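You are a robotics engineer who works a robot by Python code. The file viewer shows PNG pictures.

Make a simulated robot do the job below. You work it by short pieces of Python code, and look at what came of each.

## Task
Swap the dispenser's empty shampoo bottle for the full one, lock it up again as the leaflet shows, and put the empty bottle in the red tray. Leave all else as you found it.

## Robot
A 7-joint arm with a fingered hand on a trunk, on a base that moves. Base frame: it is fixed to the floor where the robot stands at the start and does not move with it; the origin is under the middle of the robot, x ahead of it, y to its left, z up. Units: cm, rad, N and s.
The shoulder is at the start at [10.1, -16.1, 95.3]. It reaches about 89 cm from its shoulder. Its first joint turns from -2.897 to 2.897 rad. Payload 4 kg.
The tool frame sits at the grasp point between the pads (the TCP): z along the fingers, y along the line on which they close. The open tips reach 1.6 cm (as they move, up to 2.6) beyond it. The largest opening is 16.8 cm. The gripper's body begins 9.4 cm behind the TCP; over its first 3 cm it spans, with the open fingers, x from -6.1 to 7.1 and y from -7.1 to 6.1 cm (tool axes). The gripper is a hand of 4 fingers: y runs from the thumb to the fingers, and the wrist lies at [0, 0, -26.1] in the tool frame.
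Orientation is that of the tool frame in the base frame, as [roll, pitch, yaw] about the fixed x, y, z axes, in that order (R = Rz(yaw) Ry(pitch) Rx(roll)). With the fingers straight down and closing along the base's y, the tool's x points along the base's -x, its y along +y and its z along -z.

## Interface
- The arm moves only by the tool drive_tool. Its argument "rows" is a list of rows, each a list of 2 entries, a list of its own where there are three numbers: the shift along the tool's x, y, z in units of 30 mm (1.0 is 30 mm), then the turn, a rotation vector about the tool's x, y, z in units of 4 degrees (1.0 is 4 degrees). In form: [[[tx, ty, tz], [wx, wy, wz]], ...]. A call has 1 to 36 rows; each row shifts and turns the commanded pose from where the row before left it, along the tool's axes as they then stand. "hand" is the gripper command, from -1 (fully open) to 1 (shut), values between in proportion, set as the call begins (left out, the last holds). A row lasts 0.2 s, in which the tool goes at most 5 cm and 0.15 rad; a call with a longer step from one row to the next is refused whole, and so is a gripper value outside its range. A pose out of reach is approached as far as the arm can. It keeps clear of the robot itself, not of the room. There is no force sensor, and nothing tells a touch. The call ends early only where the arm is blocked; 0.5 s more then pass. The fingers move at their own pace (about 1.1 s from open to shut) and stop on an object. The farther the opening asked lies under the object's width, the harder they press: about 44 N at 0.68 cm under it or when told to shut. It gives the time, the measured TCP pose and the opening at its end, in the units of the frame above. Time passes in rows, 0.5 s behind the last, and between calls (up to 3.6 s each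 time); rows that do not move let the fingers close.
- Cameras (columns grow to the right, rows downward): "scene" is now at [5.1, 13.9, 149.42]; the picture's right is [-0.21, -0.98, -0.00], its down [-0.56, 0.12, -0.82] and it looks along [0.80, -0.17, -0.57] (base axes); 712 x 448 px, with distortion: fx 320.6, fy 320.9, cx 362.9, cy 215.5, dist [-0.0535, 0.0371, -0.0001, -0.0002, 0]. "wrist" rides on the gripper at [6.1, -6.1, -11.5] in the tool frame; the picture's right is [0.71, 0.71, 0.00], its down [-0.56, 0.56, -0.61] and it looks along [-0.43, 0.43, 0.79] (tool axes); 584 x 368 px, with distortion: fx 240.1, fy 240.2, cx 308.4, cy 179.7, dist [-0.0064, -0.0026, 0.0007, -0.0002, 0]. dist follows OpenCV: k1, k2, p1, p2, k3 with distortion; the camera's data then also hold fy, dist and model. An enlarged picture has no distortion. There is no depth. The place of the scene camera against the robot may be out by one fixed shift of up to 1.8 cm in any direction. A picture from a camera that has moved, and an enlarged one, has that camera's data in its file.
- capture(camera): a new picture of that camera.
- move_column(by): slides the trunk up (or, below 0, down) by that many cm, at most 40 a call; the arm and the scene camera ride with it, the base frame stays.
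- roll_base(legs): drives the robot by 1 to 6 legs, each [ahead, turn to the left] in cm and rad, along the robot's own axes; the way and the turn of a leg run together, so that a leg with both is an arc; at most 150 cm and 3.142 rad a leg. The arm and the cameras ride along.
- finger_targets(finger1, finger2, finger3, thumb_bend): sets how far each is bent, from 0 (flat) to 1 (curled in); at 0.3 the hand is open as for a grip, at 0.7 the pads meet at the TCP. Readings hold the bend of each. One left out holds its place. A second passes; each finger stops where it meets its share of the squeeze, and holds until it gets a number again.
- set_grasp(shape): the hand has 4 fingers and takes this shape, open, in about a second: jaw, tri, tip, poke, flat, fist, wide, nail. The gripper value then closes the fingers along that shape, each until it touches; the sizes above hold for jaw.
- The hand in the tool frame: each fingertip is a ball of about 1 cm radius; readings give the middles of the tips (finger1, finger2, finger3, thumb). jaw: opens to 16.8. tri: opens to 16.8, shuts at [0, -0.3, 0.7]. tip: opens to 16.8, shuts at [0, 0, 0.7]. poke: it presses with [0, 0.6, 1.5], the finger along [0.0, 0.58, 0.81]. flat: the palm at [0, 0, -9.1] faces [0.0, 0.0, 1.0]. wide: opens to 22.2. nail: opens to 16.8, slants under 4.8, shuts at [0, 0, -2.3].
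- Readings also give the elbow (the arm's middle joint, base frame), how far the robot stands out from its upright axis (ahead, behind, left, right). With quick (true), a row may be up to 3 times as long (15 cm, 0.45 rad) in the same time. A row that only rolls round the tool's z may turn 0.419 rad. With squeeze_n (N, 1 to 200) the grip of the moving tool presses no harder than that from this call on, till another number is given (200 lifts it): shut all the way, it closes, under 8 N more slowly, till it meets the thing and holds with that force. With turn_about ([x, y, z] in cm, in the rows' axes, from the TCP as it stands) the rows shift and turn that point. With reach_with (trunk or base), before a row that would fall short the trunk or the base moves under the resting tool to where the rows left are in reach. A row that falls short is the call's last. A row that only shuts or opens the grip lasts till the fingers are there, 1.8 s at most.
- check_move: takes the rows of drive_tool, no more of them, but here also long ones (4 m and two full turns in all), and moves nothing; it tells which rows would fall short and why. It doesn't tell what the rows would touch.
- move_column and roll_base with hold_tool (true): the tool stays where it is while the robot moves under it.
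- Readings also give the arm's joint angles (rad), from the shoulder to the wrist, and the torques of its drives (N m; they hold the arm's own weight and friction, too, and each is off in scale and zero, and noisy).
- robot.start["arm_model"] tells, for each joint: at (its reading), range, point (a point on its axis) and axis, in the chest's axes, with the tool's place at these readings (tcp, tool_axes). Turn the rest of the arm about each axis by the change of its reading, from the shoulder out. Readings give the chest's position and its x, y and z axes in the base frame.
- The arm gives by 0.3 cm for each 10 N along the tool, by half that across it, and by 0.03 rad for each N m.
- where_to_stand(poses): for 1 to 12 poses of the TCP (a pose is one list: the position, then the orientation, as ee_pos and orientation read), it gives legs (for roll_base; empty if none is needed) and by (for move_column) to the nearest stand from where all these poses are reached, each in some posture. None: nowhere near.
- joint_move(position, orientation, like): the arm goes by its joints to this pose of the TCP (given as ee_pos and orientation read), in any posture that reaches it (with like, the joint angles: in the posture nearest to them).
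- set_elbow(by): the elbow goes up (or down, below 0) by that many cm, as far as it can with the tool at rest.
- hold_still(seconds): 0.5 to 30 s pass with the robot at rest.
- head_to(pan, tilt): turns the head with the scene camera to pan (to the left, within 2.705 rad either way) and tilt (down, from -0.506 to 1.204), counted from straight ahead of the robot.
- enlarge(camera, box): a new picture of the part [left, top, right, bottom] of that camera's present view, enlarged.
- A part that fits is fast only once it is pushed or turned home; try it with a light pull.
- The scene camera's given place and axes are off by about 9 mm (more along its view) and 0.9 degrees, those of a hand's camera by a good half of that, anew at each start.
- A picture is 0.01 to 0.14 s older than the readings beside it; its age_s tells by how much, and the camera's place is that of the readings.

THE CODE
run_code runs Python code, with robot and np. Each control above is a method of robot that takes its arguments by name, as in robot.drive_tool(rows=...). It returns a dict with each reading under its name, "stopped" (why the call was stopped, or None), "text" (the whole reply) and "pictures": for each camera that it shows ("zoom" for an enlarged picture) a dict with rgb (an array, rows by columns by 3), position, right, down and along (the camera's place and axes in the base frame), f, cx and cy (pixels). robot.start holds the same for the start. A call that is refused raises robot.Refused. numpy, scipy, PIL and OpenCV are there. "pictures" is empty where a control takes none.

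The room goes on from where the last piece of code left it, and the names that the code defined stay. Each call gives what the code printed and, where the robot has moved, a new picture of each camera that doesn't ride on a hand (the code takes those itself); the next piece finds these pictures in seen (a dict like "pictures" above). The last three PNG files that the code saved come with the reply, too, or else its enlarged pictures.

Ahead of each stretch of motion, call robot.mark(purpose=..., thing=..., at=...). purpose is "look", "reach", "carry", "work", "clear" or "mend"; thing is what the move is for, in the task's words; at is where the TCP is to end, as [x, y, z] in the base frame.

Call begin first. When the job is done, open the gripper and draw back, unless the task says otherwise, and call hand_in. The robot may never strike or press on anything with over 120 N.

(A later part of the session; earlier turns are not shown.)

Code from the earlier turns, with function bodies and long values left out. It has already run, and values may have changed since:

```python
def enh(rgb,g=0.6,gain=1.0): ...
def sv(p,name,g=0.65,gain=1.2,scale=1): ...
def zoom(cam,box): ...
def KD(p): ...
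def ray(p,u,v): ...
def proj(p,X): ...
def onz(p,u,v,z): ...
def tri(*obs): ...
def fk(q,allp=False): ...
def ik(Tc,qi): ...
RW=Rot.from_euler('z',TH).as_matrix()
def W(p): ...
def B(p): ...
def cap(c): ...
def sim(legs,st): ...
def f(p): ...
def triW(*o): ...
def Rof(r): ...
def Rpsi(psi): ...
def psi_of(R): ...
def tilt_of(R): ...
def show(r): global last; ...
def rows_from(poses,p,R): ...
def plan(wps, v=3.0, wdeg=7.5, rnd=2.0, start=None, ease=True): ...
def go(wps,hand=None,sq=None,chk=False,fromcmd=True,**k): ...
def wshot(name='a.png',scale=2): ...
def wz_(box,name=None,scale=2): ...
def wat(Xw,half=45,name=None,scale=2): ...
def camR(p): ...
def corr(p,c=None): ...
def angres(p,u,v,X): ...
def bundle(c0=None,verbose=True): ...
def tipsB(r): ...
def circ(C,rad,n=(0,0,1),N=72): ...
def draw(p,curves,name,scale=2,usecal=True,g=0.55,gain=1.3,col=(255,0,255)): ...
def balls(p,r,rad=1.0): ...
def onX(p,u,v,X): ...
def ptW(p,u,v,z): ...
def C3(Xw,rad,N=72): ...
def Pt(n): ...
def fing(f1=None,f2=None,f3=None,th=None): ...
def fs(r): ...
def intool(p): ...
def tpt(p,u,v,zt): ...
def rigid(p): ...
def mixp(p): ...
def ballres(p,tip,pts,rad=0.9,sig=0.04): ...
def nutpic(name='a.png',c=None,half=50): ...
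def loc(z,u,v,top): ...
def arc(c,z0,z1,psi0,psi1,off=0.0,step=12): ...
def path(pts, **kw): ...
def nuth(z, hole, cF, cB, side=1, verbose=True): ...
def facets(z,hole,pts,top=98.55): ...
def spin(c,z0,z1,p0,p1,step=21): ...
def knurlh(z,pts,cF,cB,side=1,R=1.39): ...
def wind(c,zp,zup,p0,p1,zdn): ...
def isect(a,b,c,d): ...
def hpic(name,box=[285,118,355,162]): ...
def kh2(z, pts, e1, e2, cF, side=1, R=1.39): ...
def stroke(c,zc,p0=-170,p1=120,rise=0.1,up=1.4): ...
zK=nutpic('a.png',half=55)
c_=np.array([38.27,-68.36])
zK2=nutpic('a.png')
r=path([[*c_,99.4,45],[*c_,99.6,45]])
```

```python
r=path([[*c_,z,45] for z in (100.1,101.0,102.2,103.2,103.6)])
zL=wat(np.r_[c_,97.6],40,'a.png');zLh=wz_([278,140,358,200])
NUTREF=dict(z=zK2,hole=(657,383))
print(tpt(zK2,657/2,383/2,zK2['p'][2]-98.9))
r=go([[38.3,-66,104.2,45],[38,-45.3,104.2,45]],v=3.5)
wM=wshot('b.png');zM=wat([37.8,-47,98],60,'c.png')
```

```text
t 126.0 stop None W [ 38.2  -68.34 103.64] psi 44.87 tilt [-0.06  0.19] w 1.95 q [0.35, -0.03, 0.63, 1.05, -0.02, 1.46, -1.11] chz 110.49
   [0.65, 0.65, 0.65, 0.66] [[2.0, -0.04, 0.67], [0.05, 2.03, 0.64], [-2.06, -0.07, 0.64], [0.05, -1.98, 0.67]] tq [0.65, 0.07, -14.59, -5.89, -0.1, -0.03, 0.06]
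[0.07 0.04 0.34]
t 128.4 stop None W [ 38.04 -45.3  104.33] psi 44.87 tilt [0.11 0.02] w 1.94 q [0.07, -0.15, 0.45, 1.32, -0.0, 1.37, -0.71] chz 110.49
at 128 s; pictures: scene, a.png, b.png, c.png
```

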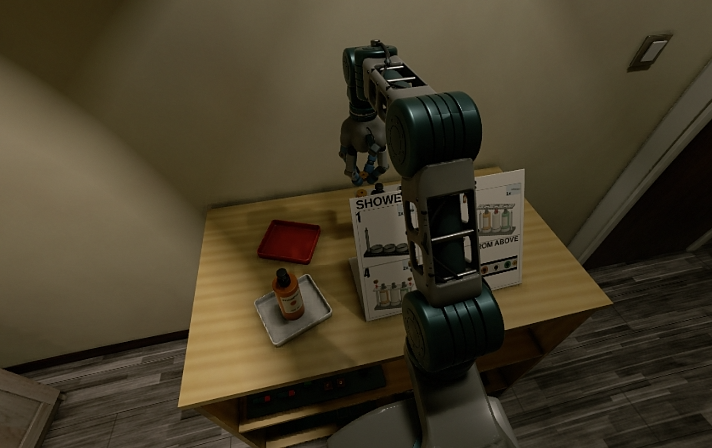

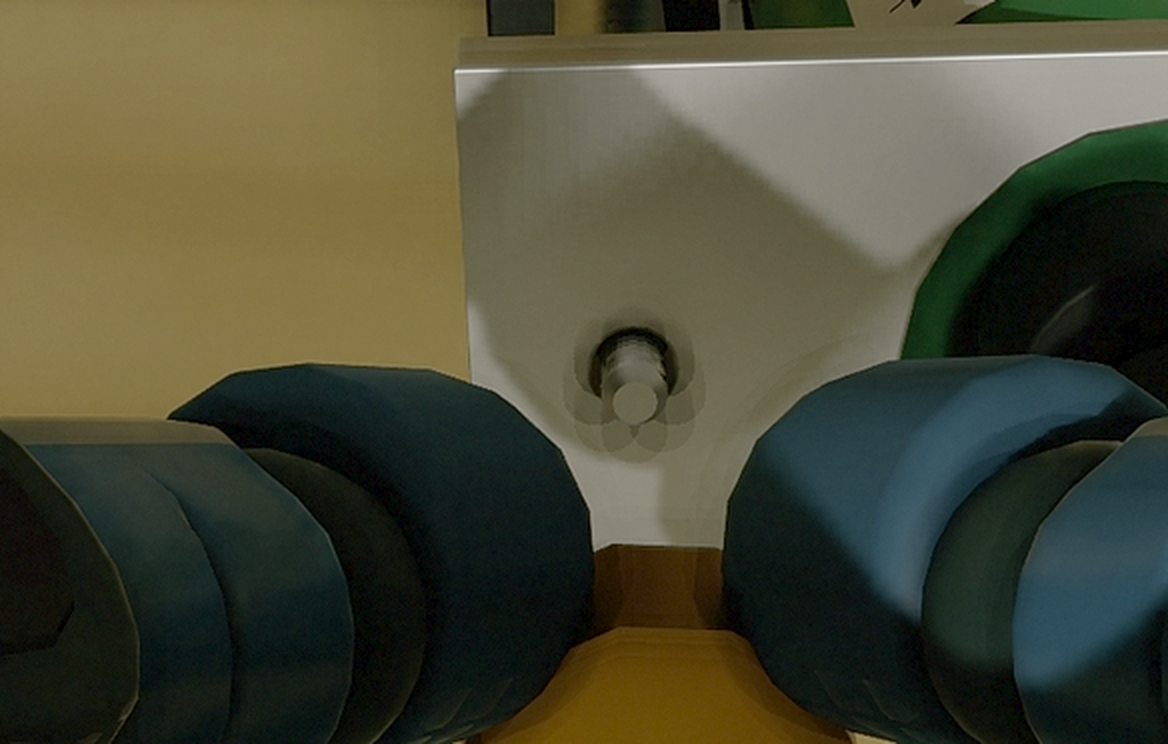

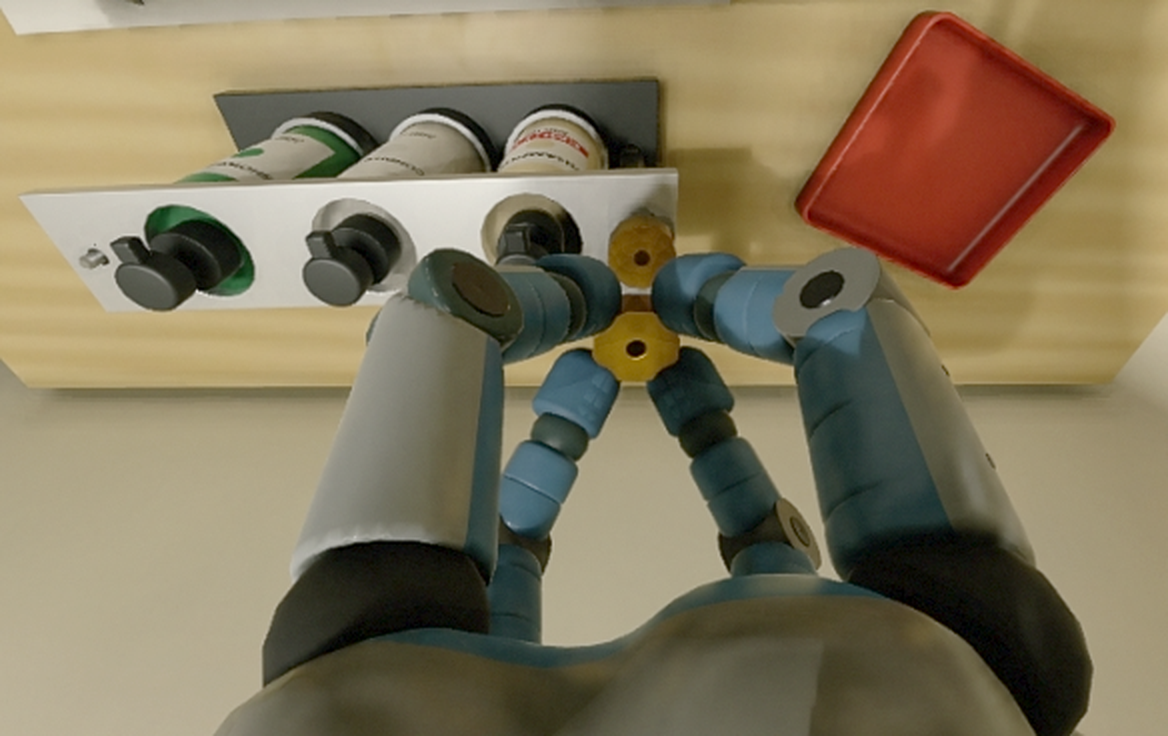

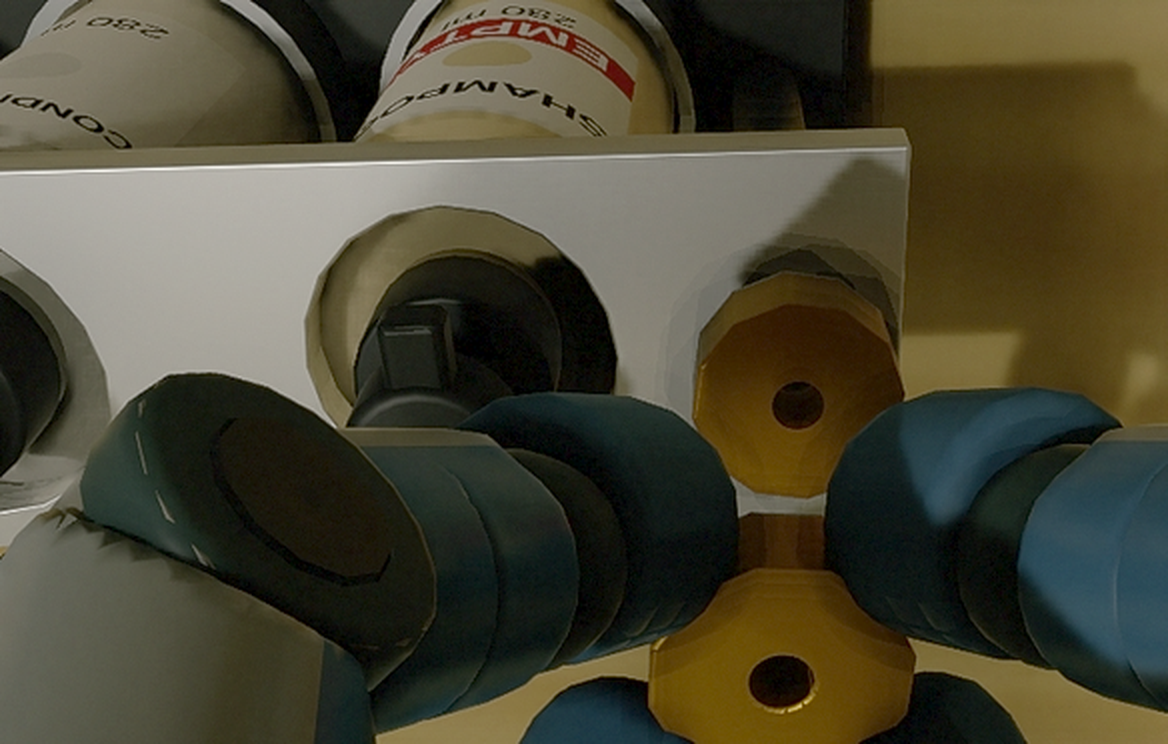

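```python
def wl(z,u,v,top,s=2):
    t=tpt(z,u/s,v/s,0);it=intool(z);o=z['p']+z['R']@it['position'];d=z['R']@(t-it['position']);return W(o+d*(top-o[2])/d[2])
print('nutL',wl(zM,798,405,98.53),'corner FL',wl(zM,910,148,96.92))
print('stud R',wl(zL,636,403,97.62),wl(zL,636,403,97.72),'hole',wl(zL,634,364,96.92),'cornerFR',wl(zL,455,70,96.92))
print('plate ends',wl(wM,19,194,96.92),wl(wM,104,310,96.92),wl(wM,678,174,96.92))
print('red',[wl(wM,u,v,84.5)[:2] for u,v in [(928,8),(1118,125),(958,292),(792,207)]])
print('base',[wl(wM,u,v,83.9)[:2] for u,v in [(214,95),(660,80)]],'table BL',wl(wM,1112,384,82.3))
PA=np.array([33.0,-9.0])
wp=[[36.5,-28,103,45],[*PA,93,45],[*PA,85.6,45]]
go(wp,chk=True,v=3.5,rnd=5)
r=go(wp,v=3.5,rnd=5);fs(r)
wN=wshot('a.png');sN=zoom('scene',[215,170,335,290]);sv(sN,'b.png',scale=2)
```

```text
nutL [ 37.58 -44.84  98.53] corner FL [ 34.78 -43.43  96.92]
stud R [ 38.03 -68.25  97.62] [ 37.98 -68.25  97.72] hole [ 37.99 -68.25  96.92] cornerFR [ 35.31 -69.81  96.92]
plate ends [ 35.44 -70.2   96.92] [ 41.01 -70.26  96.92] [ 34.77 -43.44  96.92]
red [array([ 29.74, -29.16]), array([ 35.4 , -15.13]), array([ 47.16, -19.98]), array([ 40.67, -34.06])]
base [array([ 34.  , -70.06]), array([ 33.3 , -43.31])] table BL [58.24  0.84 82.3 ]
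16 every row is in reach
fingertips at the last pose, as now bent (base frame): [[93.6, 8.1, 85.1], [96.3, 7.3, 85.1], [95.6, 4.6, 85.2], [92.8, 5.4, 85.1]]
t 132.1 stop None W [33.24 -9.16 85.65] psi 44.76 tilt [0.06 0.06] w 1.83 q [-0.42, -0.26, 0.96, 1.12, -0.0, 1.06, -0.12] chz 110.49
   [0.65, 0.65, 0.65, 0.66] [[2.0, -0.04, 0.67], [0.05, 2.03, 0.64], [-2.06, -0.07, 0.64], [0.05, -2.0, 0.8]] tq [0.93, 0.2, -16.55, -5.45, -0.01, -0.01, 0.03]
at 132 s; pictures: scene, a.png, b.png
```

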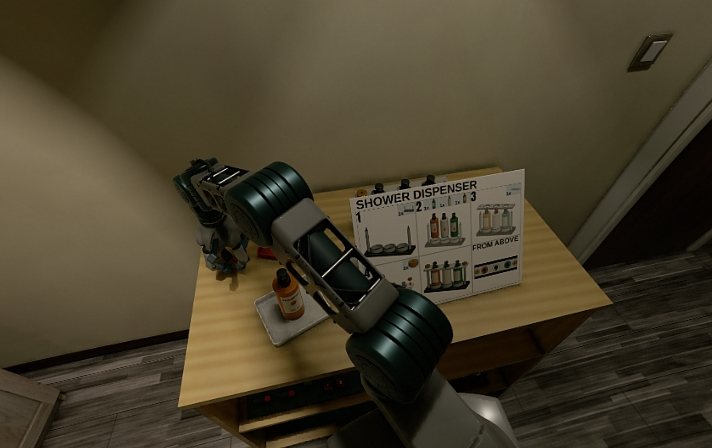

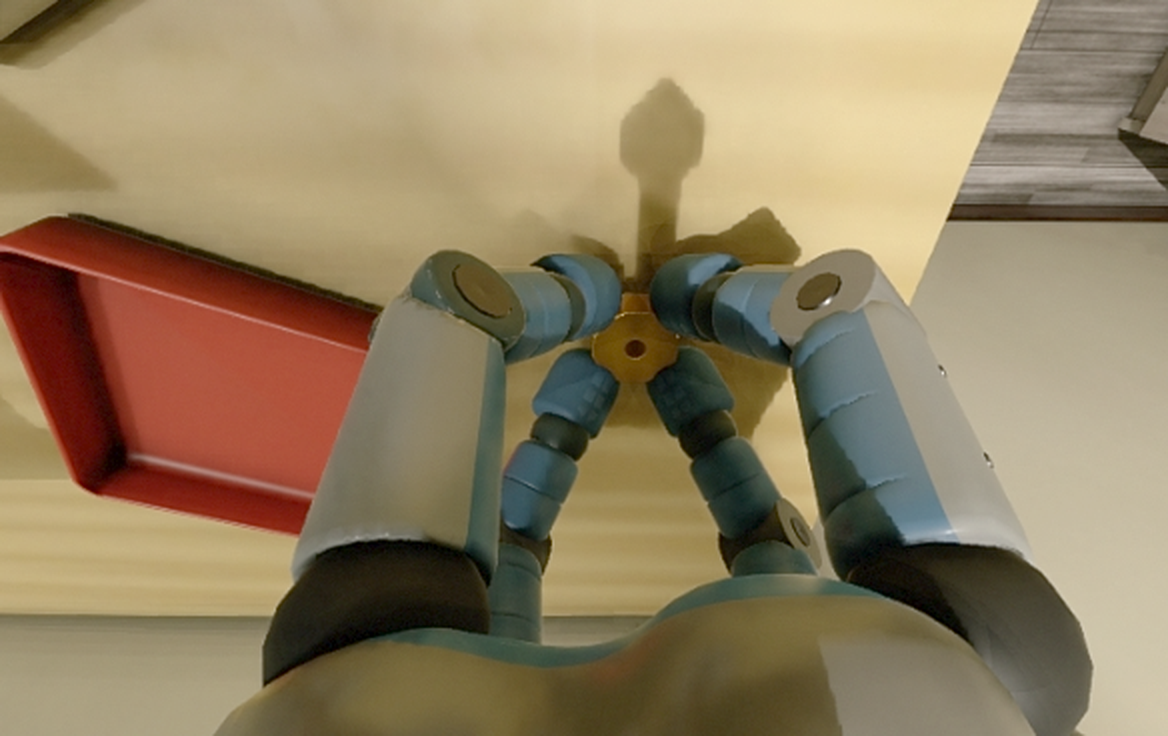

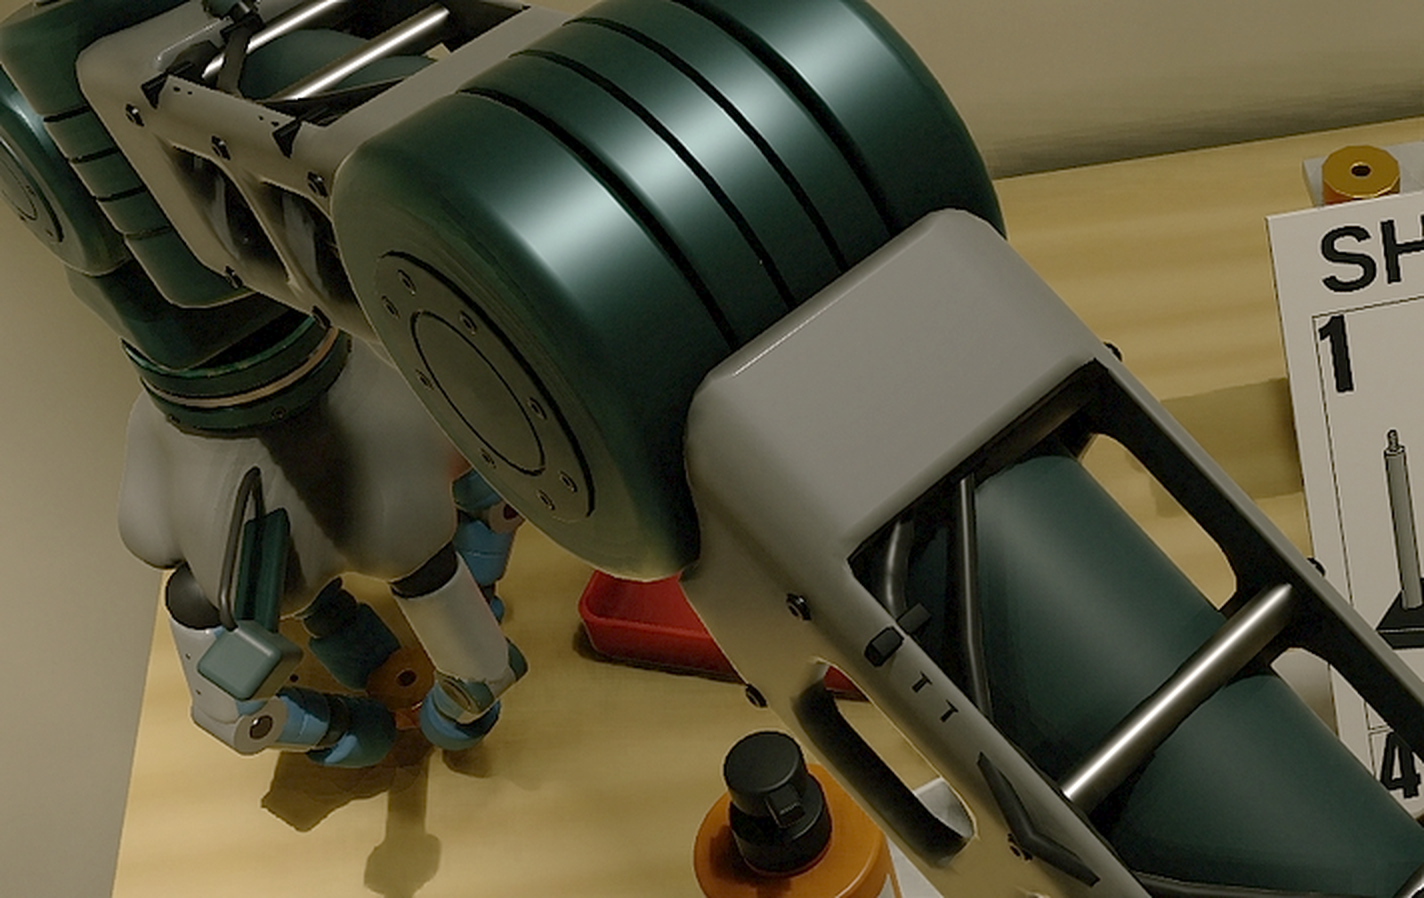

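```python
for zt_ in (82.0,82.3,82.6):
    print(zt_,'left edge',wl(wN,1038,0,zt_)[:2],wl(wN,912,300,zt_)[:2],'BL',wl(wM,1112,384,zt_)[:2],'back',wl(wN,100,616,zt_)[:2],wl(wN,560,617,zt_)[:2],wl(wM,100,386,zt_)[:2],wl(wM,750,385,zt_)[:2])
r=path([[*PA,85.0,45],[*PA,84.6,45],[*PA,84.35,45]])
```

```text
82.0 left edge [24.33  1.34] [33.43  1.39] BL [58.5   1.26] back [ 59.51 -46.83] [ 59.28 -13.73] [ 58.87 -95.17] [ 58.68 -33.26]
82.3 left edge [24.33  1.13] [33.25  1.18] BL [58.24  0.84] back [ 58.82 -46.11] [ 58.6  -13.65] [ 58.6  -94.74] [ 58.42 -33.37]
82.6 left edge [24.32  0.91] [33.07  0.96] BL [57.98  0.43] back [ 58.14 -45.4 ] [ 57.92 -13.57] [ 58.34 -94.31] [ 58.16 -33.48]
t 133.3 stop None W [33.18 -9.05 84.42] psi 44.76 tilt [0.06 0.06] w 1.83 q [-0.42, -0.26, 0.98, 1.12, -0.0, 1.03, -0.12] chz 110.49
   [0.65, 0.65, 0.65, 0.66] [[2.01, 0.07, 0.82], [0.05, 2.03, 0.64], [-2.06, -0.07, 0.64], [0.05, -2.0, 0.8]] tq [-0.1, 0.37, -16.12, -5.84, -0.06, 0.09, 0.04]
at 133 s; pictures: scene
```

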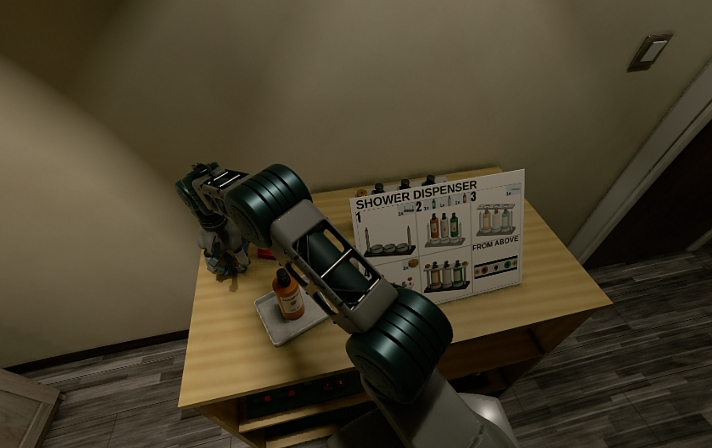

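```python
r=path([[*PA,84.13,45]])
```

```text
t 134.0 stop None W [33.33 -8.98 84.23] psi 44.76 tilt [0.06 0.06] w 1.83 q [-0.43, -0.26, 0.99, 1.12, -0.0, 1.03, -0.12] chz 110.49
   [0.65, 0.65, 0.65, 0.66] [[1.98, 0.0, 0.77], [0.05, 2.03, 0.64], [-2.06, -0.07, 0.64], [0.05, -2.0, 0.8]] tq [0.15, 0.25, -16.84, -5.24, 0.0, 0.03, 0.02]
at 134 s; pictures: scene
```

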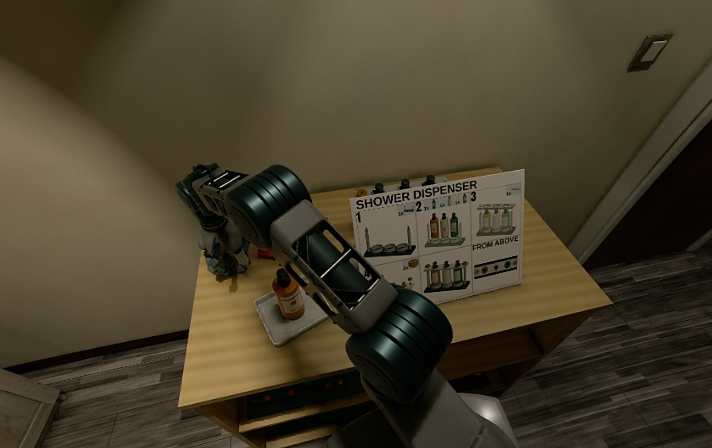

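```python
r=path([[*PA,83.93,45]])
zN=wz_([278,120,358,200],'a.png')
```

```text
t 134.8 stop None W [33.24 -9.07 84.03] psi 44.76 tilt [0.06 0.06] w 1.84 q [-0.43, -0.26, 1.0, 1.12, -0.0, 1.03, -0.12] chz 110.49
   [0.65, 0.65, 0.65, 0.66] [[1.98, 0.0, 0.77], [0.05, 2.03, 0.64], [-2.06, -0.07, 0.64], [0.05, -2.0, 0.8]] tq [0.12, 0.2, -16.79, -5.72, 0.0, 0.03, 0.05]
at 135 s; pictures: scene, a.png
```

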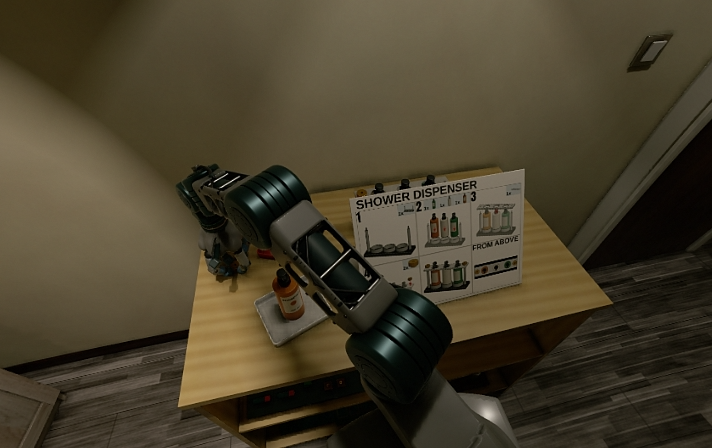

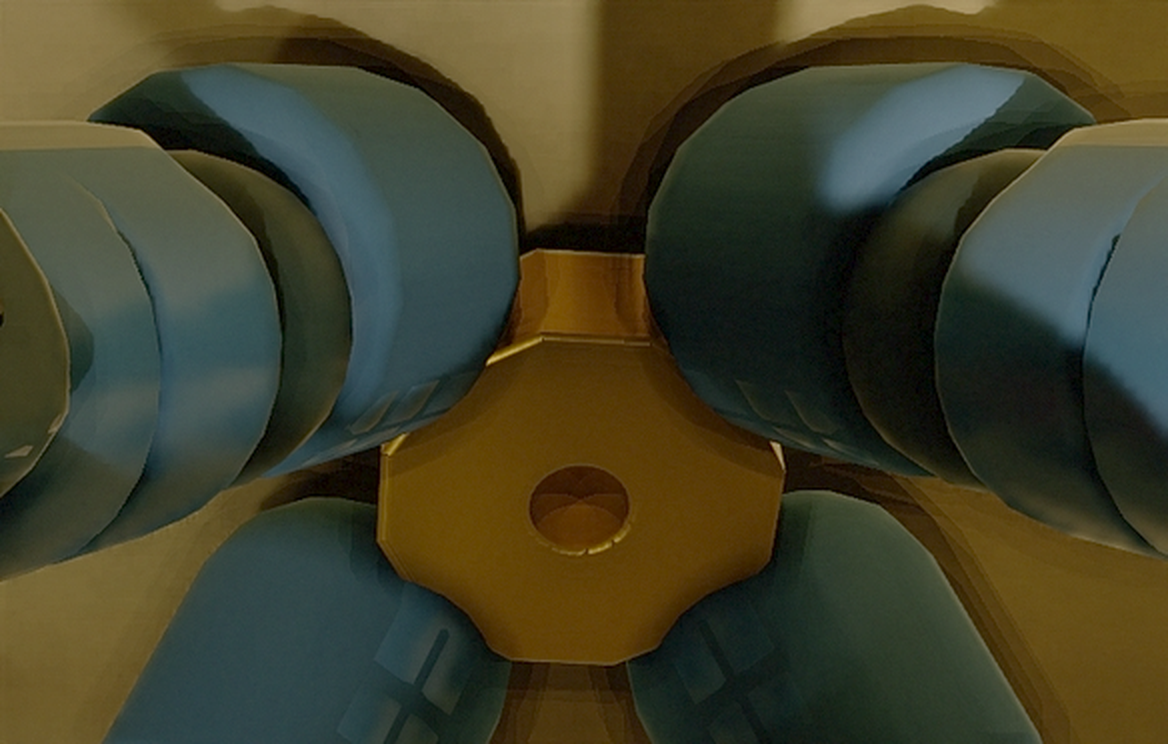

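```python
print(tpt(zN,580/2,509/2,0.34),tpt(zK2,657/2,383/2,0.34))
r=path([[*PA,83.7,45]])
zN2=wz_([278,120,358,200],'a.png')
```

```text
[0.02 0.05 0.34] [0.07 0.04 0.34]
t 135.5 stop None W [33.09 -8.93 83.85] psi 44.76 tilt [0.06 0.06] w 1.83 q [-0.43, -0.26, 1.0, 1.12, -0.0, 1.02, -0.12] chz 110.49
   [0.65, 0.65, 0.65, 0.66] [[1.98, 0.0, 0.77], [0.05, 2.03, 0.64], [-2.06, -0.07, 0.64], [0.05, -2.04, 0.73]] tq [-0.08, 0.28, -16.27, -5.24, -0.1, 0.16, 0.03]
at 136 s; pictures: scene, a.png
```

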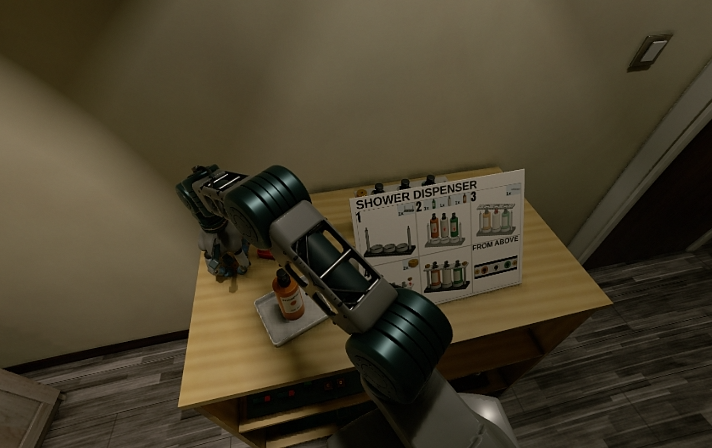

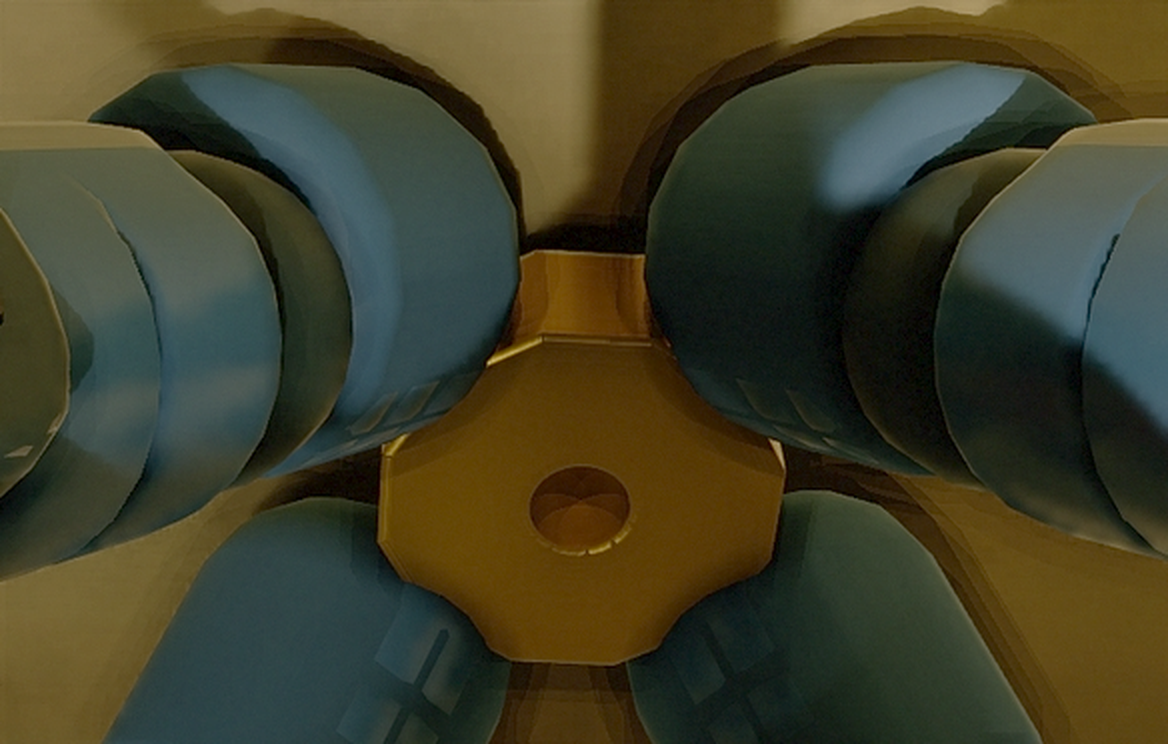

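```python
r=path([[*PA,83.52,45]])
```

```text
t 136.3 stop None W [33.12 -8.93 83.8 ] psi 44.76 tilt [-0.02  0.15] w 1.86 q [-0.43, -0.26, 1.0, 1.12, -0.0, 1.02, -0.12] chz 110.5
   [0.65, 0.65, 0.65, 0.66] [[1.98, 0.0, 0.77], [0.05, 2.03, 0.64], [-2.06, -0.07, 0.64], [-0.08, -1.81, 0.67]] tq [-0.37, 0.24, -14.36, -4.84, 0.0, -0.16, 0.06]
at 136 s; pictures: scene
```

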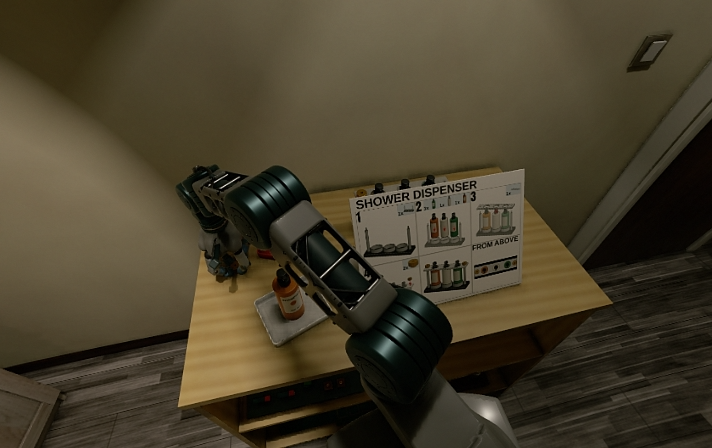

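```python
robot.mark(purpose='clear',thing='right nut',at=B([*PA,88]).tolist())
r=path([[*PA,83.72,45],[*PA,83.75,45],[*PA,83.8,45],[*PA,84.3,45],[*PA,85.5,45],[*PA,87.2,45],[*PA,88.2,45]],hand=0.52,squeeze_n=44)
zN3=wat([33.1,-9,83.5],45,'a.png')
```

```text
t 138.2 stop None W [33.05 -8.98 88.36] psi 44.76 tilt [0.06 0.06] w 4.15 q [-0.43, -0.26, 0.91, 1.11, -0.0, 1.12, -0.12] chz 110.49
   [0.6, 0.6, 0.6, 0.6] [[2.99, 0.07, 0.79], [-0.02, 3.01, 0.67], [-2.99, 0.02, 0.64], [0.04, -3.02, 0.6]] tq [-0.48, 0.63, -15.56, -5.85, -0.01, 0.2, 0.04]
at 138 s; pictures: scene, a.png
```

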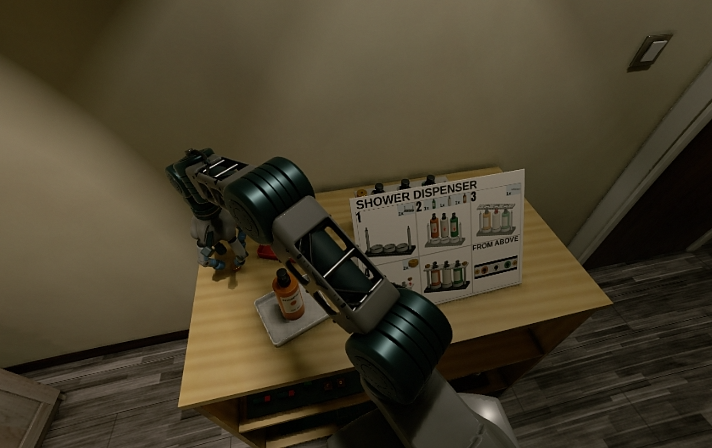

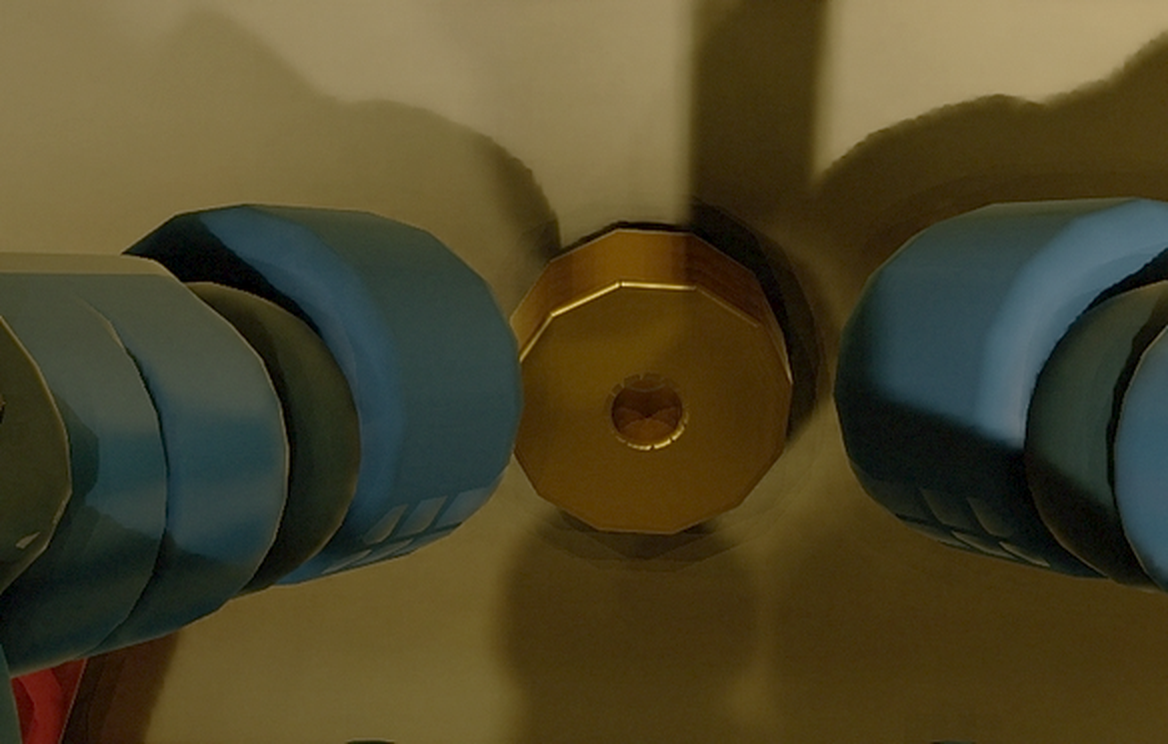

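```python
PAm=wl(zN3,648,412,83.5);print('nut A',PAm)
cL=np.array([37.62,-44.86])
robot.mark(purpose='reach',thing='left nut',at=B([*cL,101.3]).tolist())
wp=[[34,-13,96,15],[36.5,-30,103.5,-75],[*cL,103,-145],[*cL,101.3,-155]]
go(wp,chk=True,v=3.0,rnd=4,wdeg=8)
r=go(wp,v=3.0,rnd=4,wdeg=8,hand=0.935);fs(r)
nR=np.r_[cL,98.53];zO=nutpic('a.png',half=55)
print(robot.check_move(rows=[[[0,0,0],[0,0,-5.0]]]*16)['text'])
```

```text
nut A [33.19 -9.02 83.5 ]
28 every row is in reach
fingertips at the last pose, as now bent (base frame): [[89.9, -32.4, 100.7], [86.4, -29.9, 100.7], [88.9, -26.5, 100.8], [92.3, -29.0, 100.8]]
t 144.3 stop None W [ 37.67 -44.88 101.36] psi -155.37 tilt [-0.08  0.09] w 1.25 q [-0.38, 0.45, 0.5, 1.35, -0.0, 1.3, 2.62] chz 110.49
   [0.71, 0.71, 0.71, 0.68] [[0.82, -0.09, 0.41], [0.0, 0.92, 0.39], [-0.8, -0.01, 0.34], [0.02, -0.96, 0.25]] tq [0.5, 0.39, -13.28, -6.21, -0.07, 0.13, 0.06]
every row is in reach
fingertips at the last pose, as now bent (base frame): [[89.0, -30.1, 101.0], [88.6, -29.0, 101.0], [89.8, -28.8, 101.1], [90.1, -29.9, 101.1]]
at 147 s; pictures: scene, a.png
```

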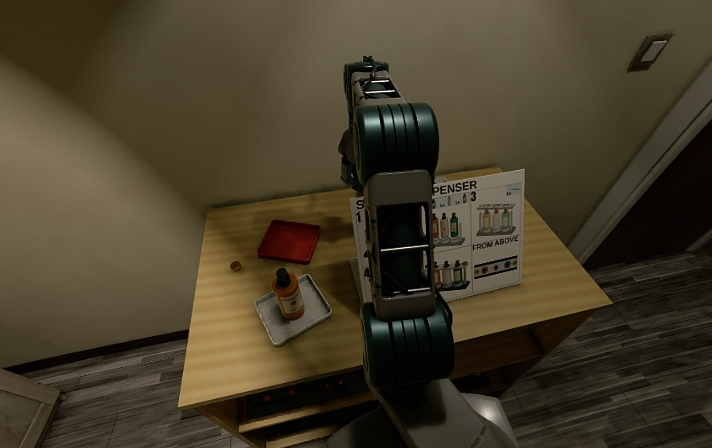

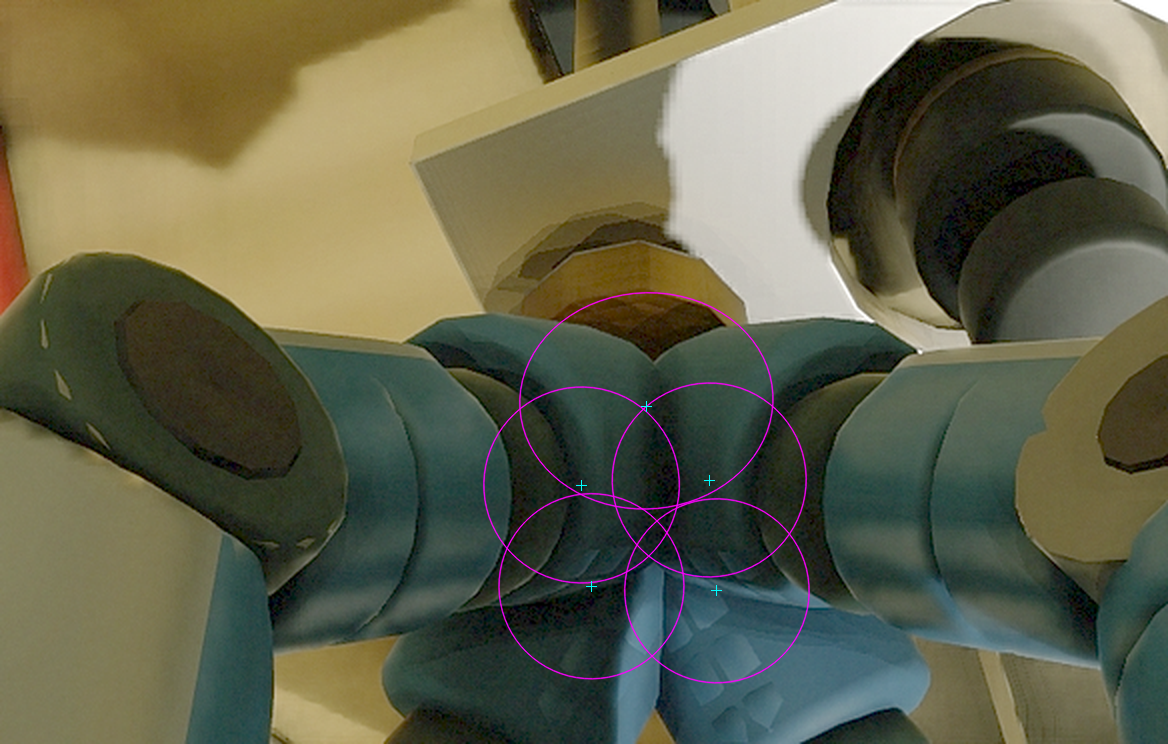

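```python
def pin_from(z,corner,along_pt,into,zt=96.92,d_along=1.5,d_across=2.79):
    # corner of the bar, a second point on its long edge; into=+1: bar lies to the left of that direction (seen from above)
    a=wl(z,*corner,zt);b=wl(z,*along_pt,zt);e=(b-a)/np.linalg.norm(b-a);n=np.array([-e[1],e[0],0])*into
    pin=a+e*d_along+n*d_across;print('pin W',pin,'rel TCP',(pin-W(z['p']))[:2],'edge dir %.2f'%np.degrees(np.arctan2(e[1],e[0])));return pin
pin=pin_from(zO,(413,163),(835,0),-1)
r=fing(0.69,0.69,0.69,0.69)
```

```text
pin W [ 37.66 -44.79  96.92] rel TCP [-0.02  0.09] edge dir -88.52
t 149.7 stop None W [ 37.68 -44.9  101.41] psi -155.37 tilt [-0.08  0.09] w 0.27 q [-0.38, 0.45, 0.49, 1.35, -0.0, 1.3, 2.62] chz 110.49
   [0.69, 0.68, 0.69, 0.69] [[1.2, 0.01, 0.72], [0.01, 1.31, 0.68], [-1.14, -0.02, 0.64], [-0.01, -1.36, 0.81]] tq [0.15, 0.23, -12.8, -6.12, -0.03, -0.02, 0.06]
at 150 s; pictures: scene
```

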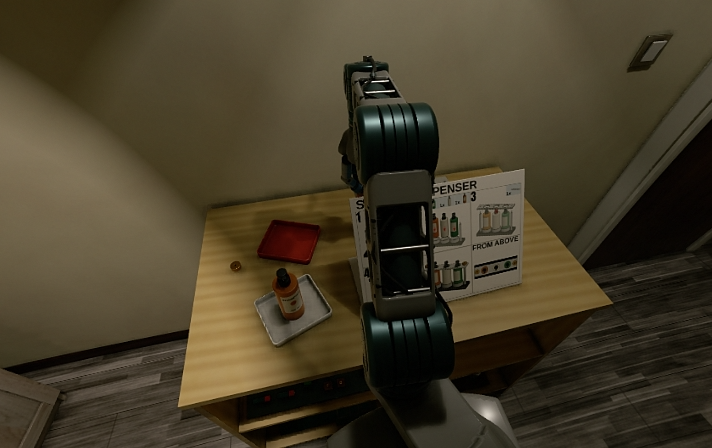

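```python
cL=np.array([37.6,-44.8]);nR=np.r_[cL,98.53]
robot.mark(purpose='work',thing='left nut',at=B([*cL,100.3]).tolist())
r=path([[*cL,100.7,-155],[*cL,100.1,-155],[*cL,99.55,-155]])
BX=[262,100,374,170]
zP0=hpic('a.png',BX)
r=path(spin(cL,99.55,99.7,-155,155,step=19))
zP1=hpic('b.png',BX)
```

```text
t 150.8 stop None W [ 37.66 -44.89 100.42] psi -155.20 tilt [0.11 0.11] w 0.28 q [-0.39, 0.46, 0.5, 1.38, -0.01, 1.25, 2.62] chz 110.4
   [0.69, 0.68, 0.69, 0.69] [[1.2, 0.01, 0.72], [0.04, 1.18, 0.71], [-1.14, -0.02, 0.64], [-0.01, -1.36, 0.81]] tq [1.9, 0.35, -7.45, -2.66, 0.21, -0.08, 0.03]
t 155.1 stop None W [ 37.53 -44.89 100.37] psi 155.01 tilt [0.35 0.4 ] w 0.27 q [0.26, -0.42, 0.49, 1.4, -0.02, 1.25, -2.55] chz 110.39
   [0.68, 0.68, 0.69, 0.69] [[1.34, 0.0, 0.71], [0.0, 1.36, 0.77], [-1.03, 0.06, 0.73], [0.04, -1.24, 0.72]] tq [0.8, 0.56, -7.59, -3.4, 0.13, -0.66, 0.04]
at 155 s; pictures: scene, a.png, b.png
```

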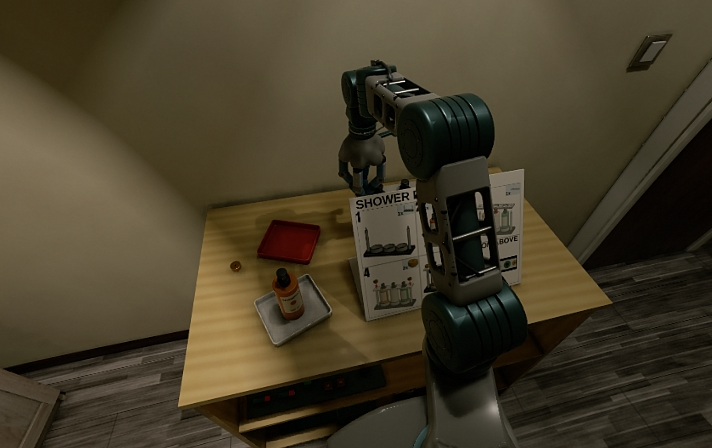

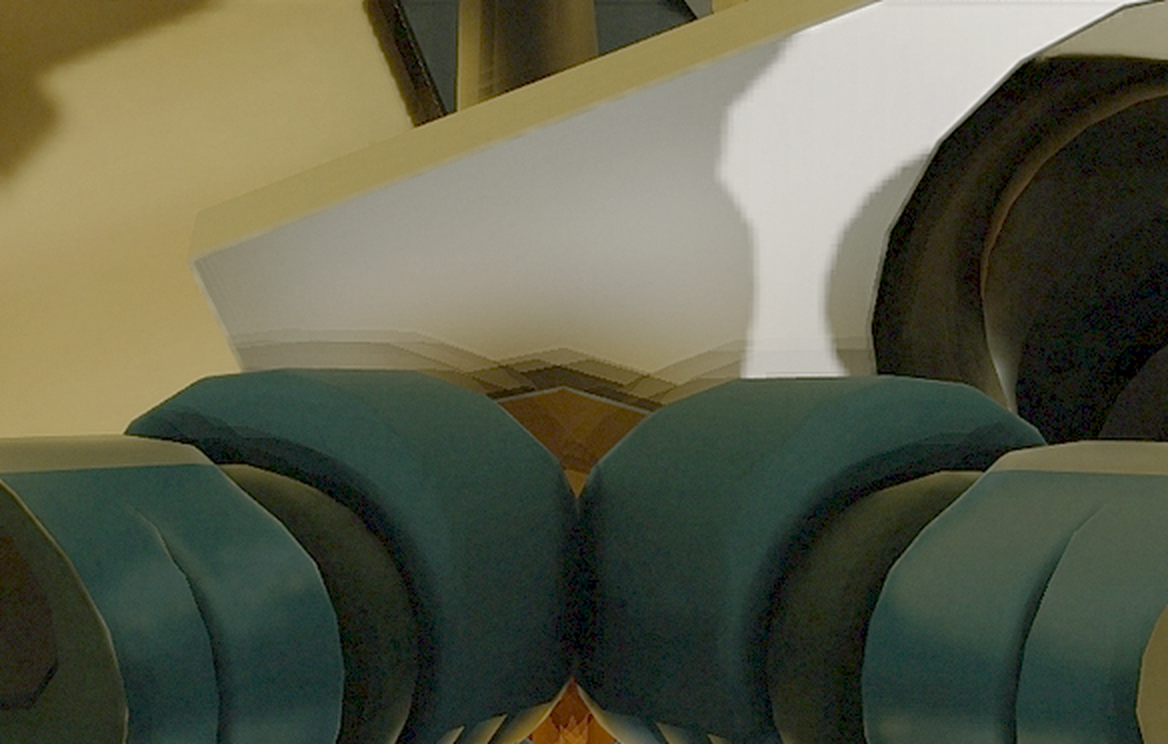

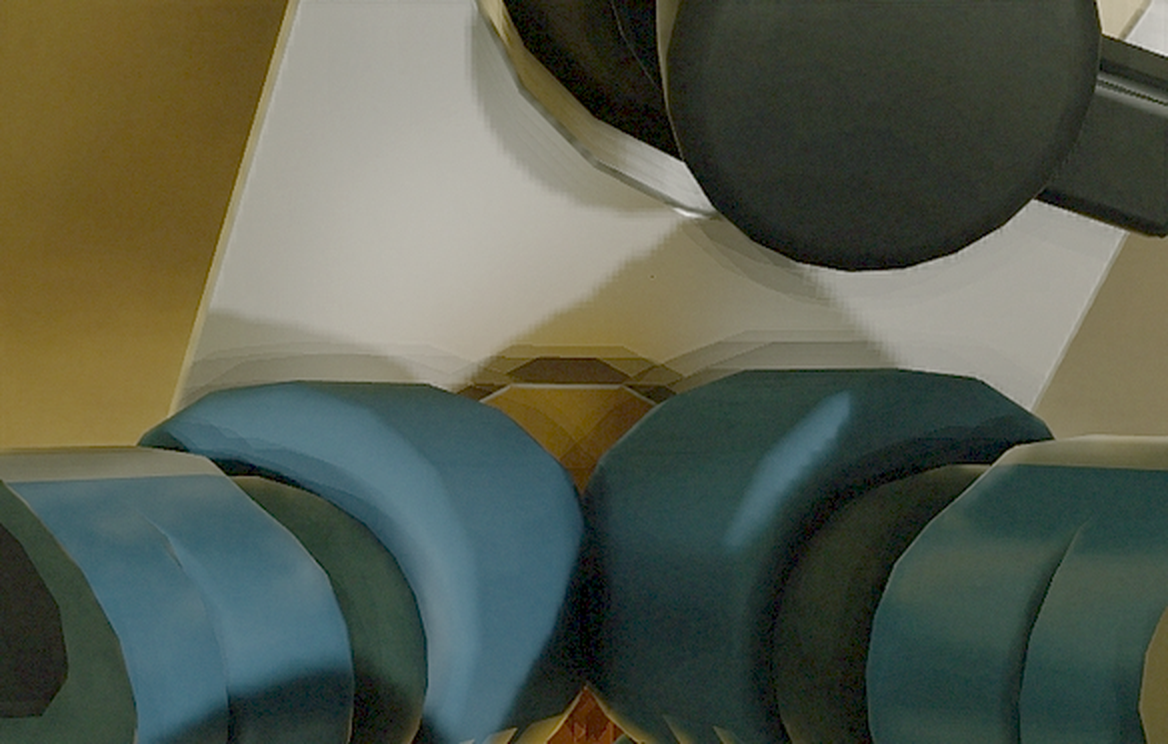

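```python
def back(c,zc,p0,p1,up=1.5):
    zu=zc+up
    return path([[*c,zu-0.5,p1],[*c,zu,p1]]+spin(c,zu,zu,p1,p0,step=22)+[[*c,zu-0.7,p0],[*c,zc,p0]])
r=back(cL,99.75,-155,155,up=1.6)
zP2=hpic('a.png',BX)
def khL(z,pts,corner,along,into=-1,R=1.39):
    it=intool(z);zt=z['p'][2]-96.92
    a=onz(it,corner[0]/2,corner[1]/2,zt);b=onz(it,along[0]/2,along[1]/2,zt);e=(b-a)/np.linalg.norm(b-a);n=np.array([e[1],-e[0],0])*into
    pin=a+e*1.5+n*2.79;out=[]
    for u,v in pts:
        o,d=ray(it,u/2,v/2);q=(o-pin)[:2];A=d[:2]@d[:2];Bq=q@d[:2];C=q@q-R*R
        t=(-Bq-np.sqrt(Bq*Bq-A*C))/A;X=o+d*t;w_=RW.T@z['R']@(X-pin)
        out.append((round(float(pin[2]-X[2]),3),round(float(np.degrees(np.arctan2(w_[1],w_[0]))%30),1)))
    print(out,pin,W(z['p']+z['R']@pin))
khL(zP0,[(563,386)],(191,262),(883,0))
```

```text
t 159.6 stop None W [ 37.5  -44.85 100.37] psi -155.32 tilt [ 0.18 -0.17] w 0.22 q [-0.39, 0.46, 0.5, 1.38, 0.01, 1.26, 2.61] chz 110.41
   [0.69, 0.69, 0.68, 0.69] [[1.19, -0.02, 0.65], [-0.04, 1.15, 0.7], [-1.26, -0.05, 0.68], [0.04, -1.24, 0.72]] tq [1.42, 0.53, -6.87, -2.59, 0.03, -0.05, 0.06]
[(0.491, 8.2)] [-0.11  0.03  3.5 ] [ 37.59 -44.8   96.92]
at 160 s; pictures: scene, a.png
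```

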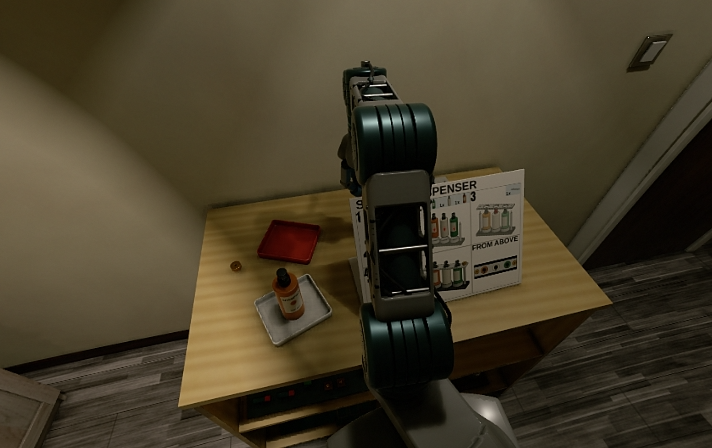

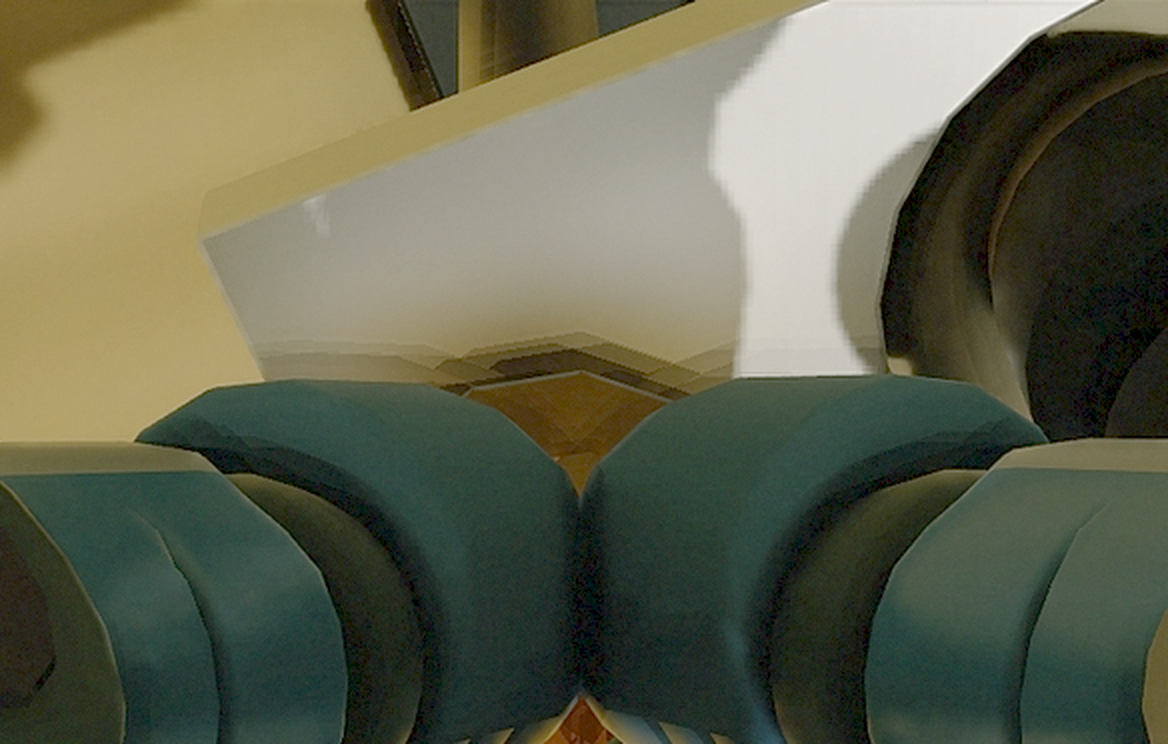

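```python
khL(zP2,[(582,371)],(202,240),(830,0))
```

```text
[(0.579, 7.2)] [ 0.09 -0.03  3.45] [ 37.58 -44.93  96.92]
at 160 s; pictures: none, as the robot has not moved
```

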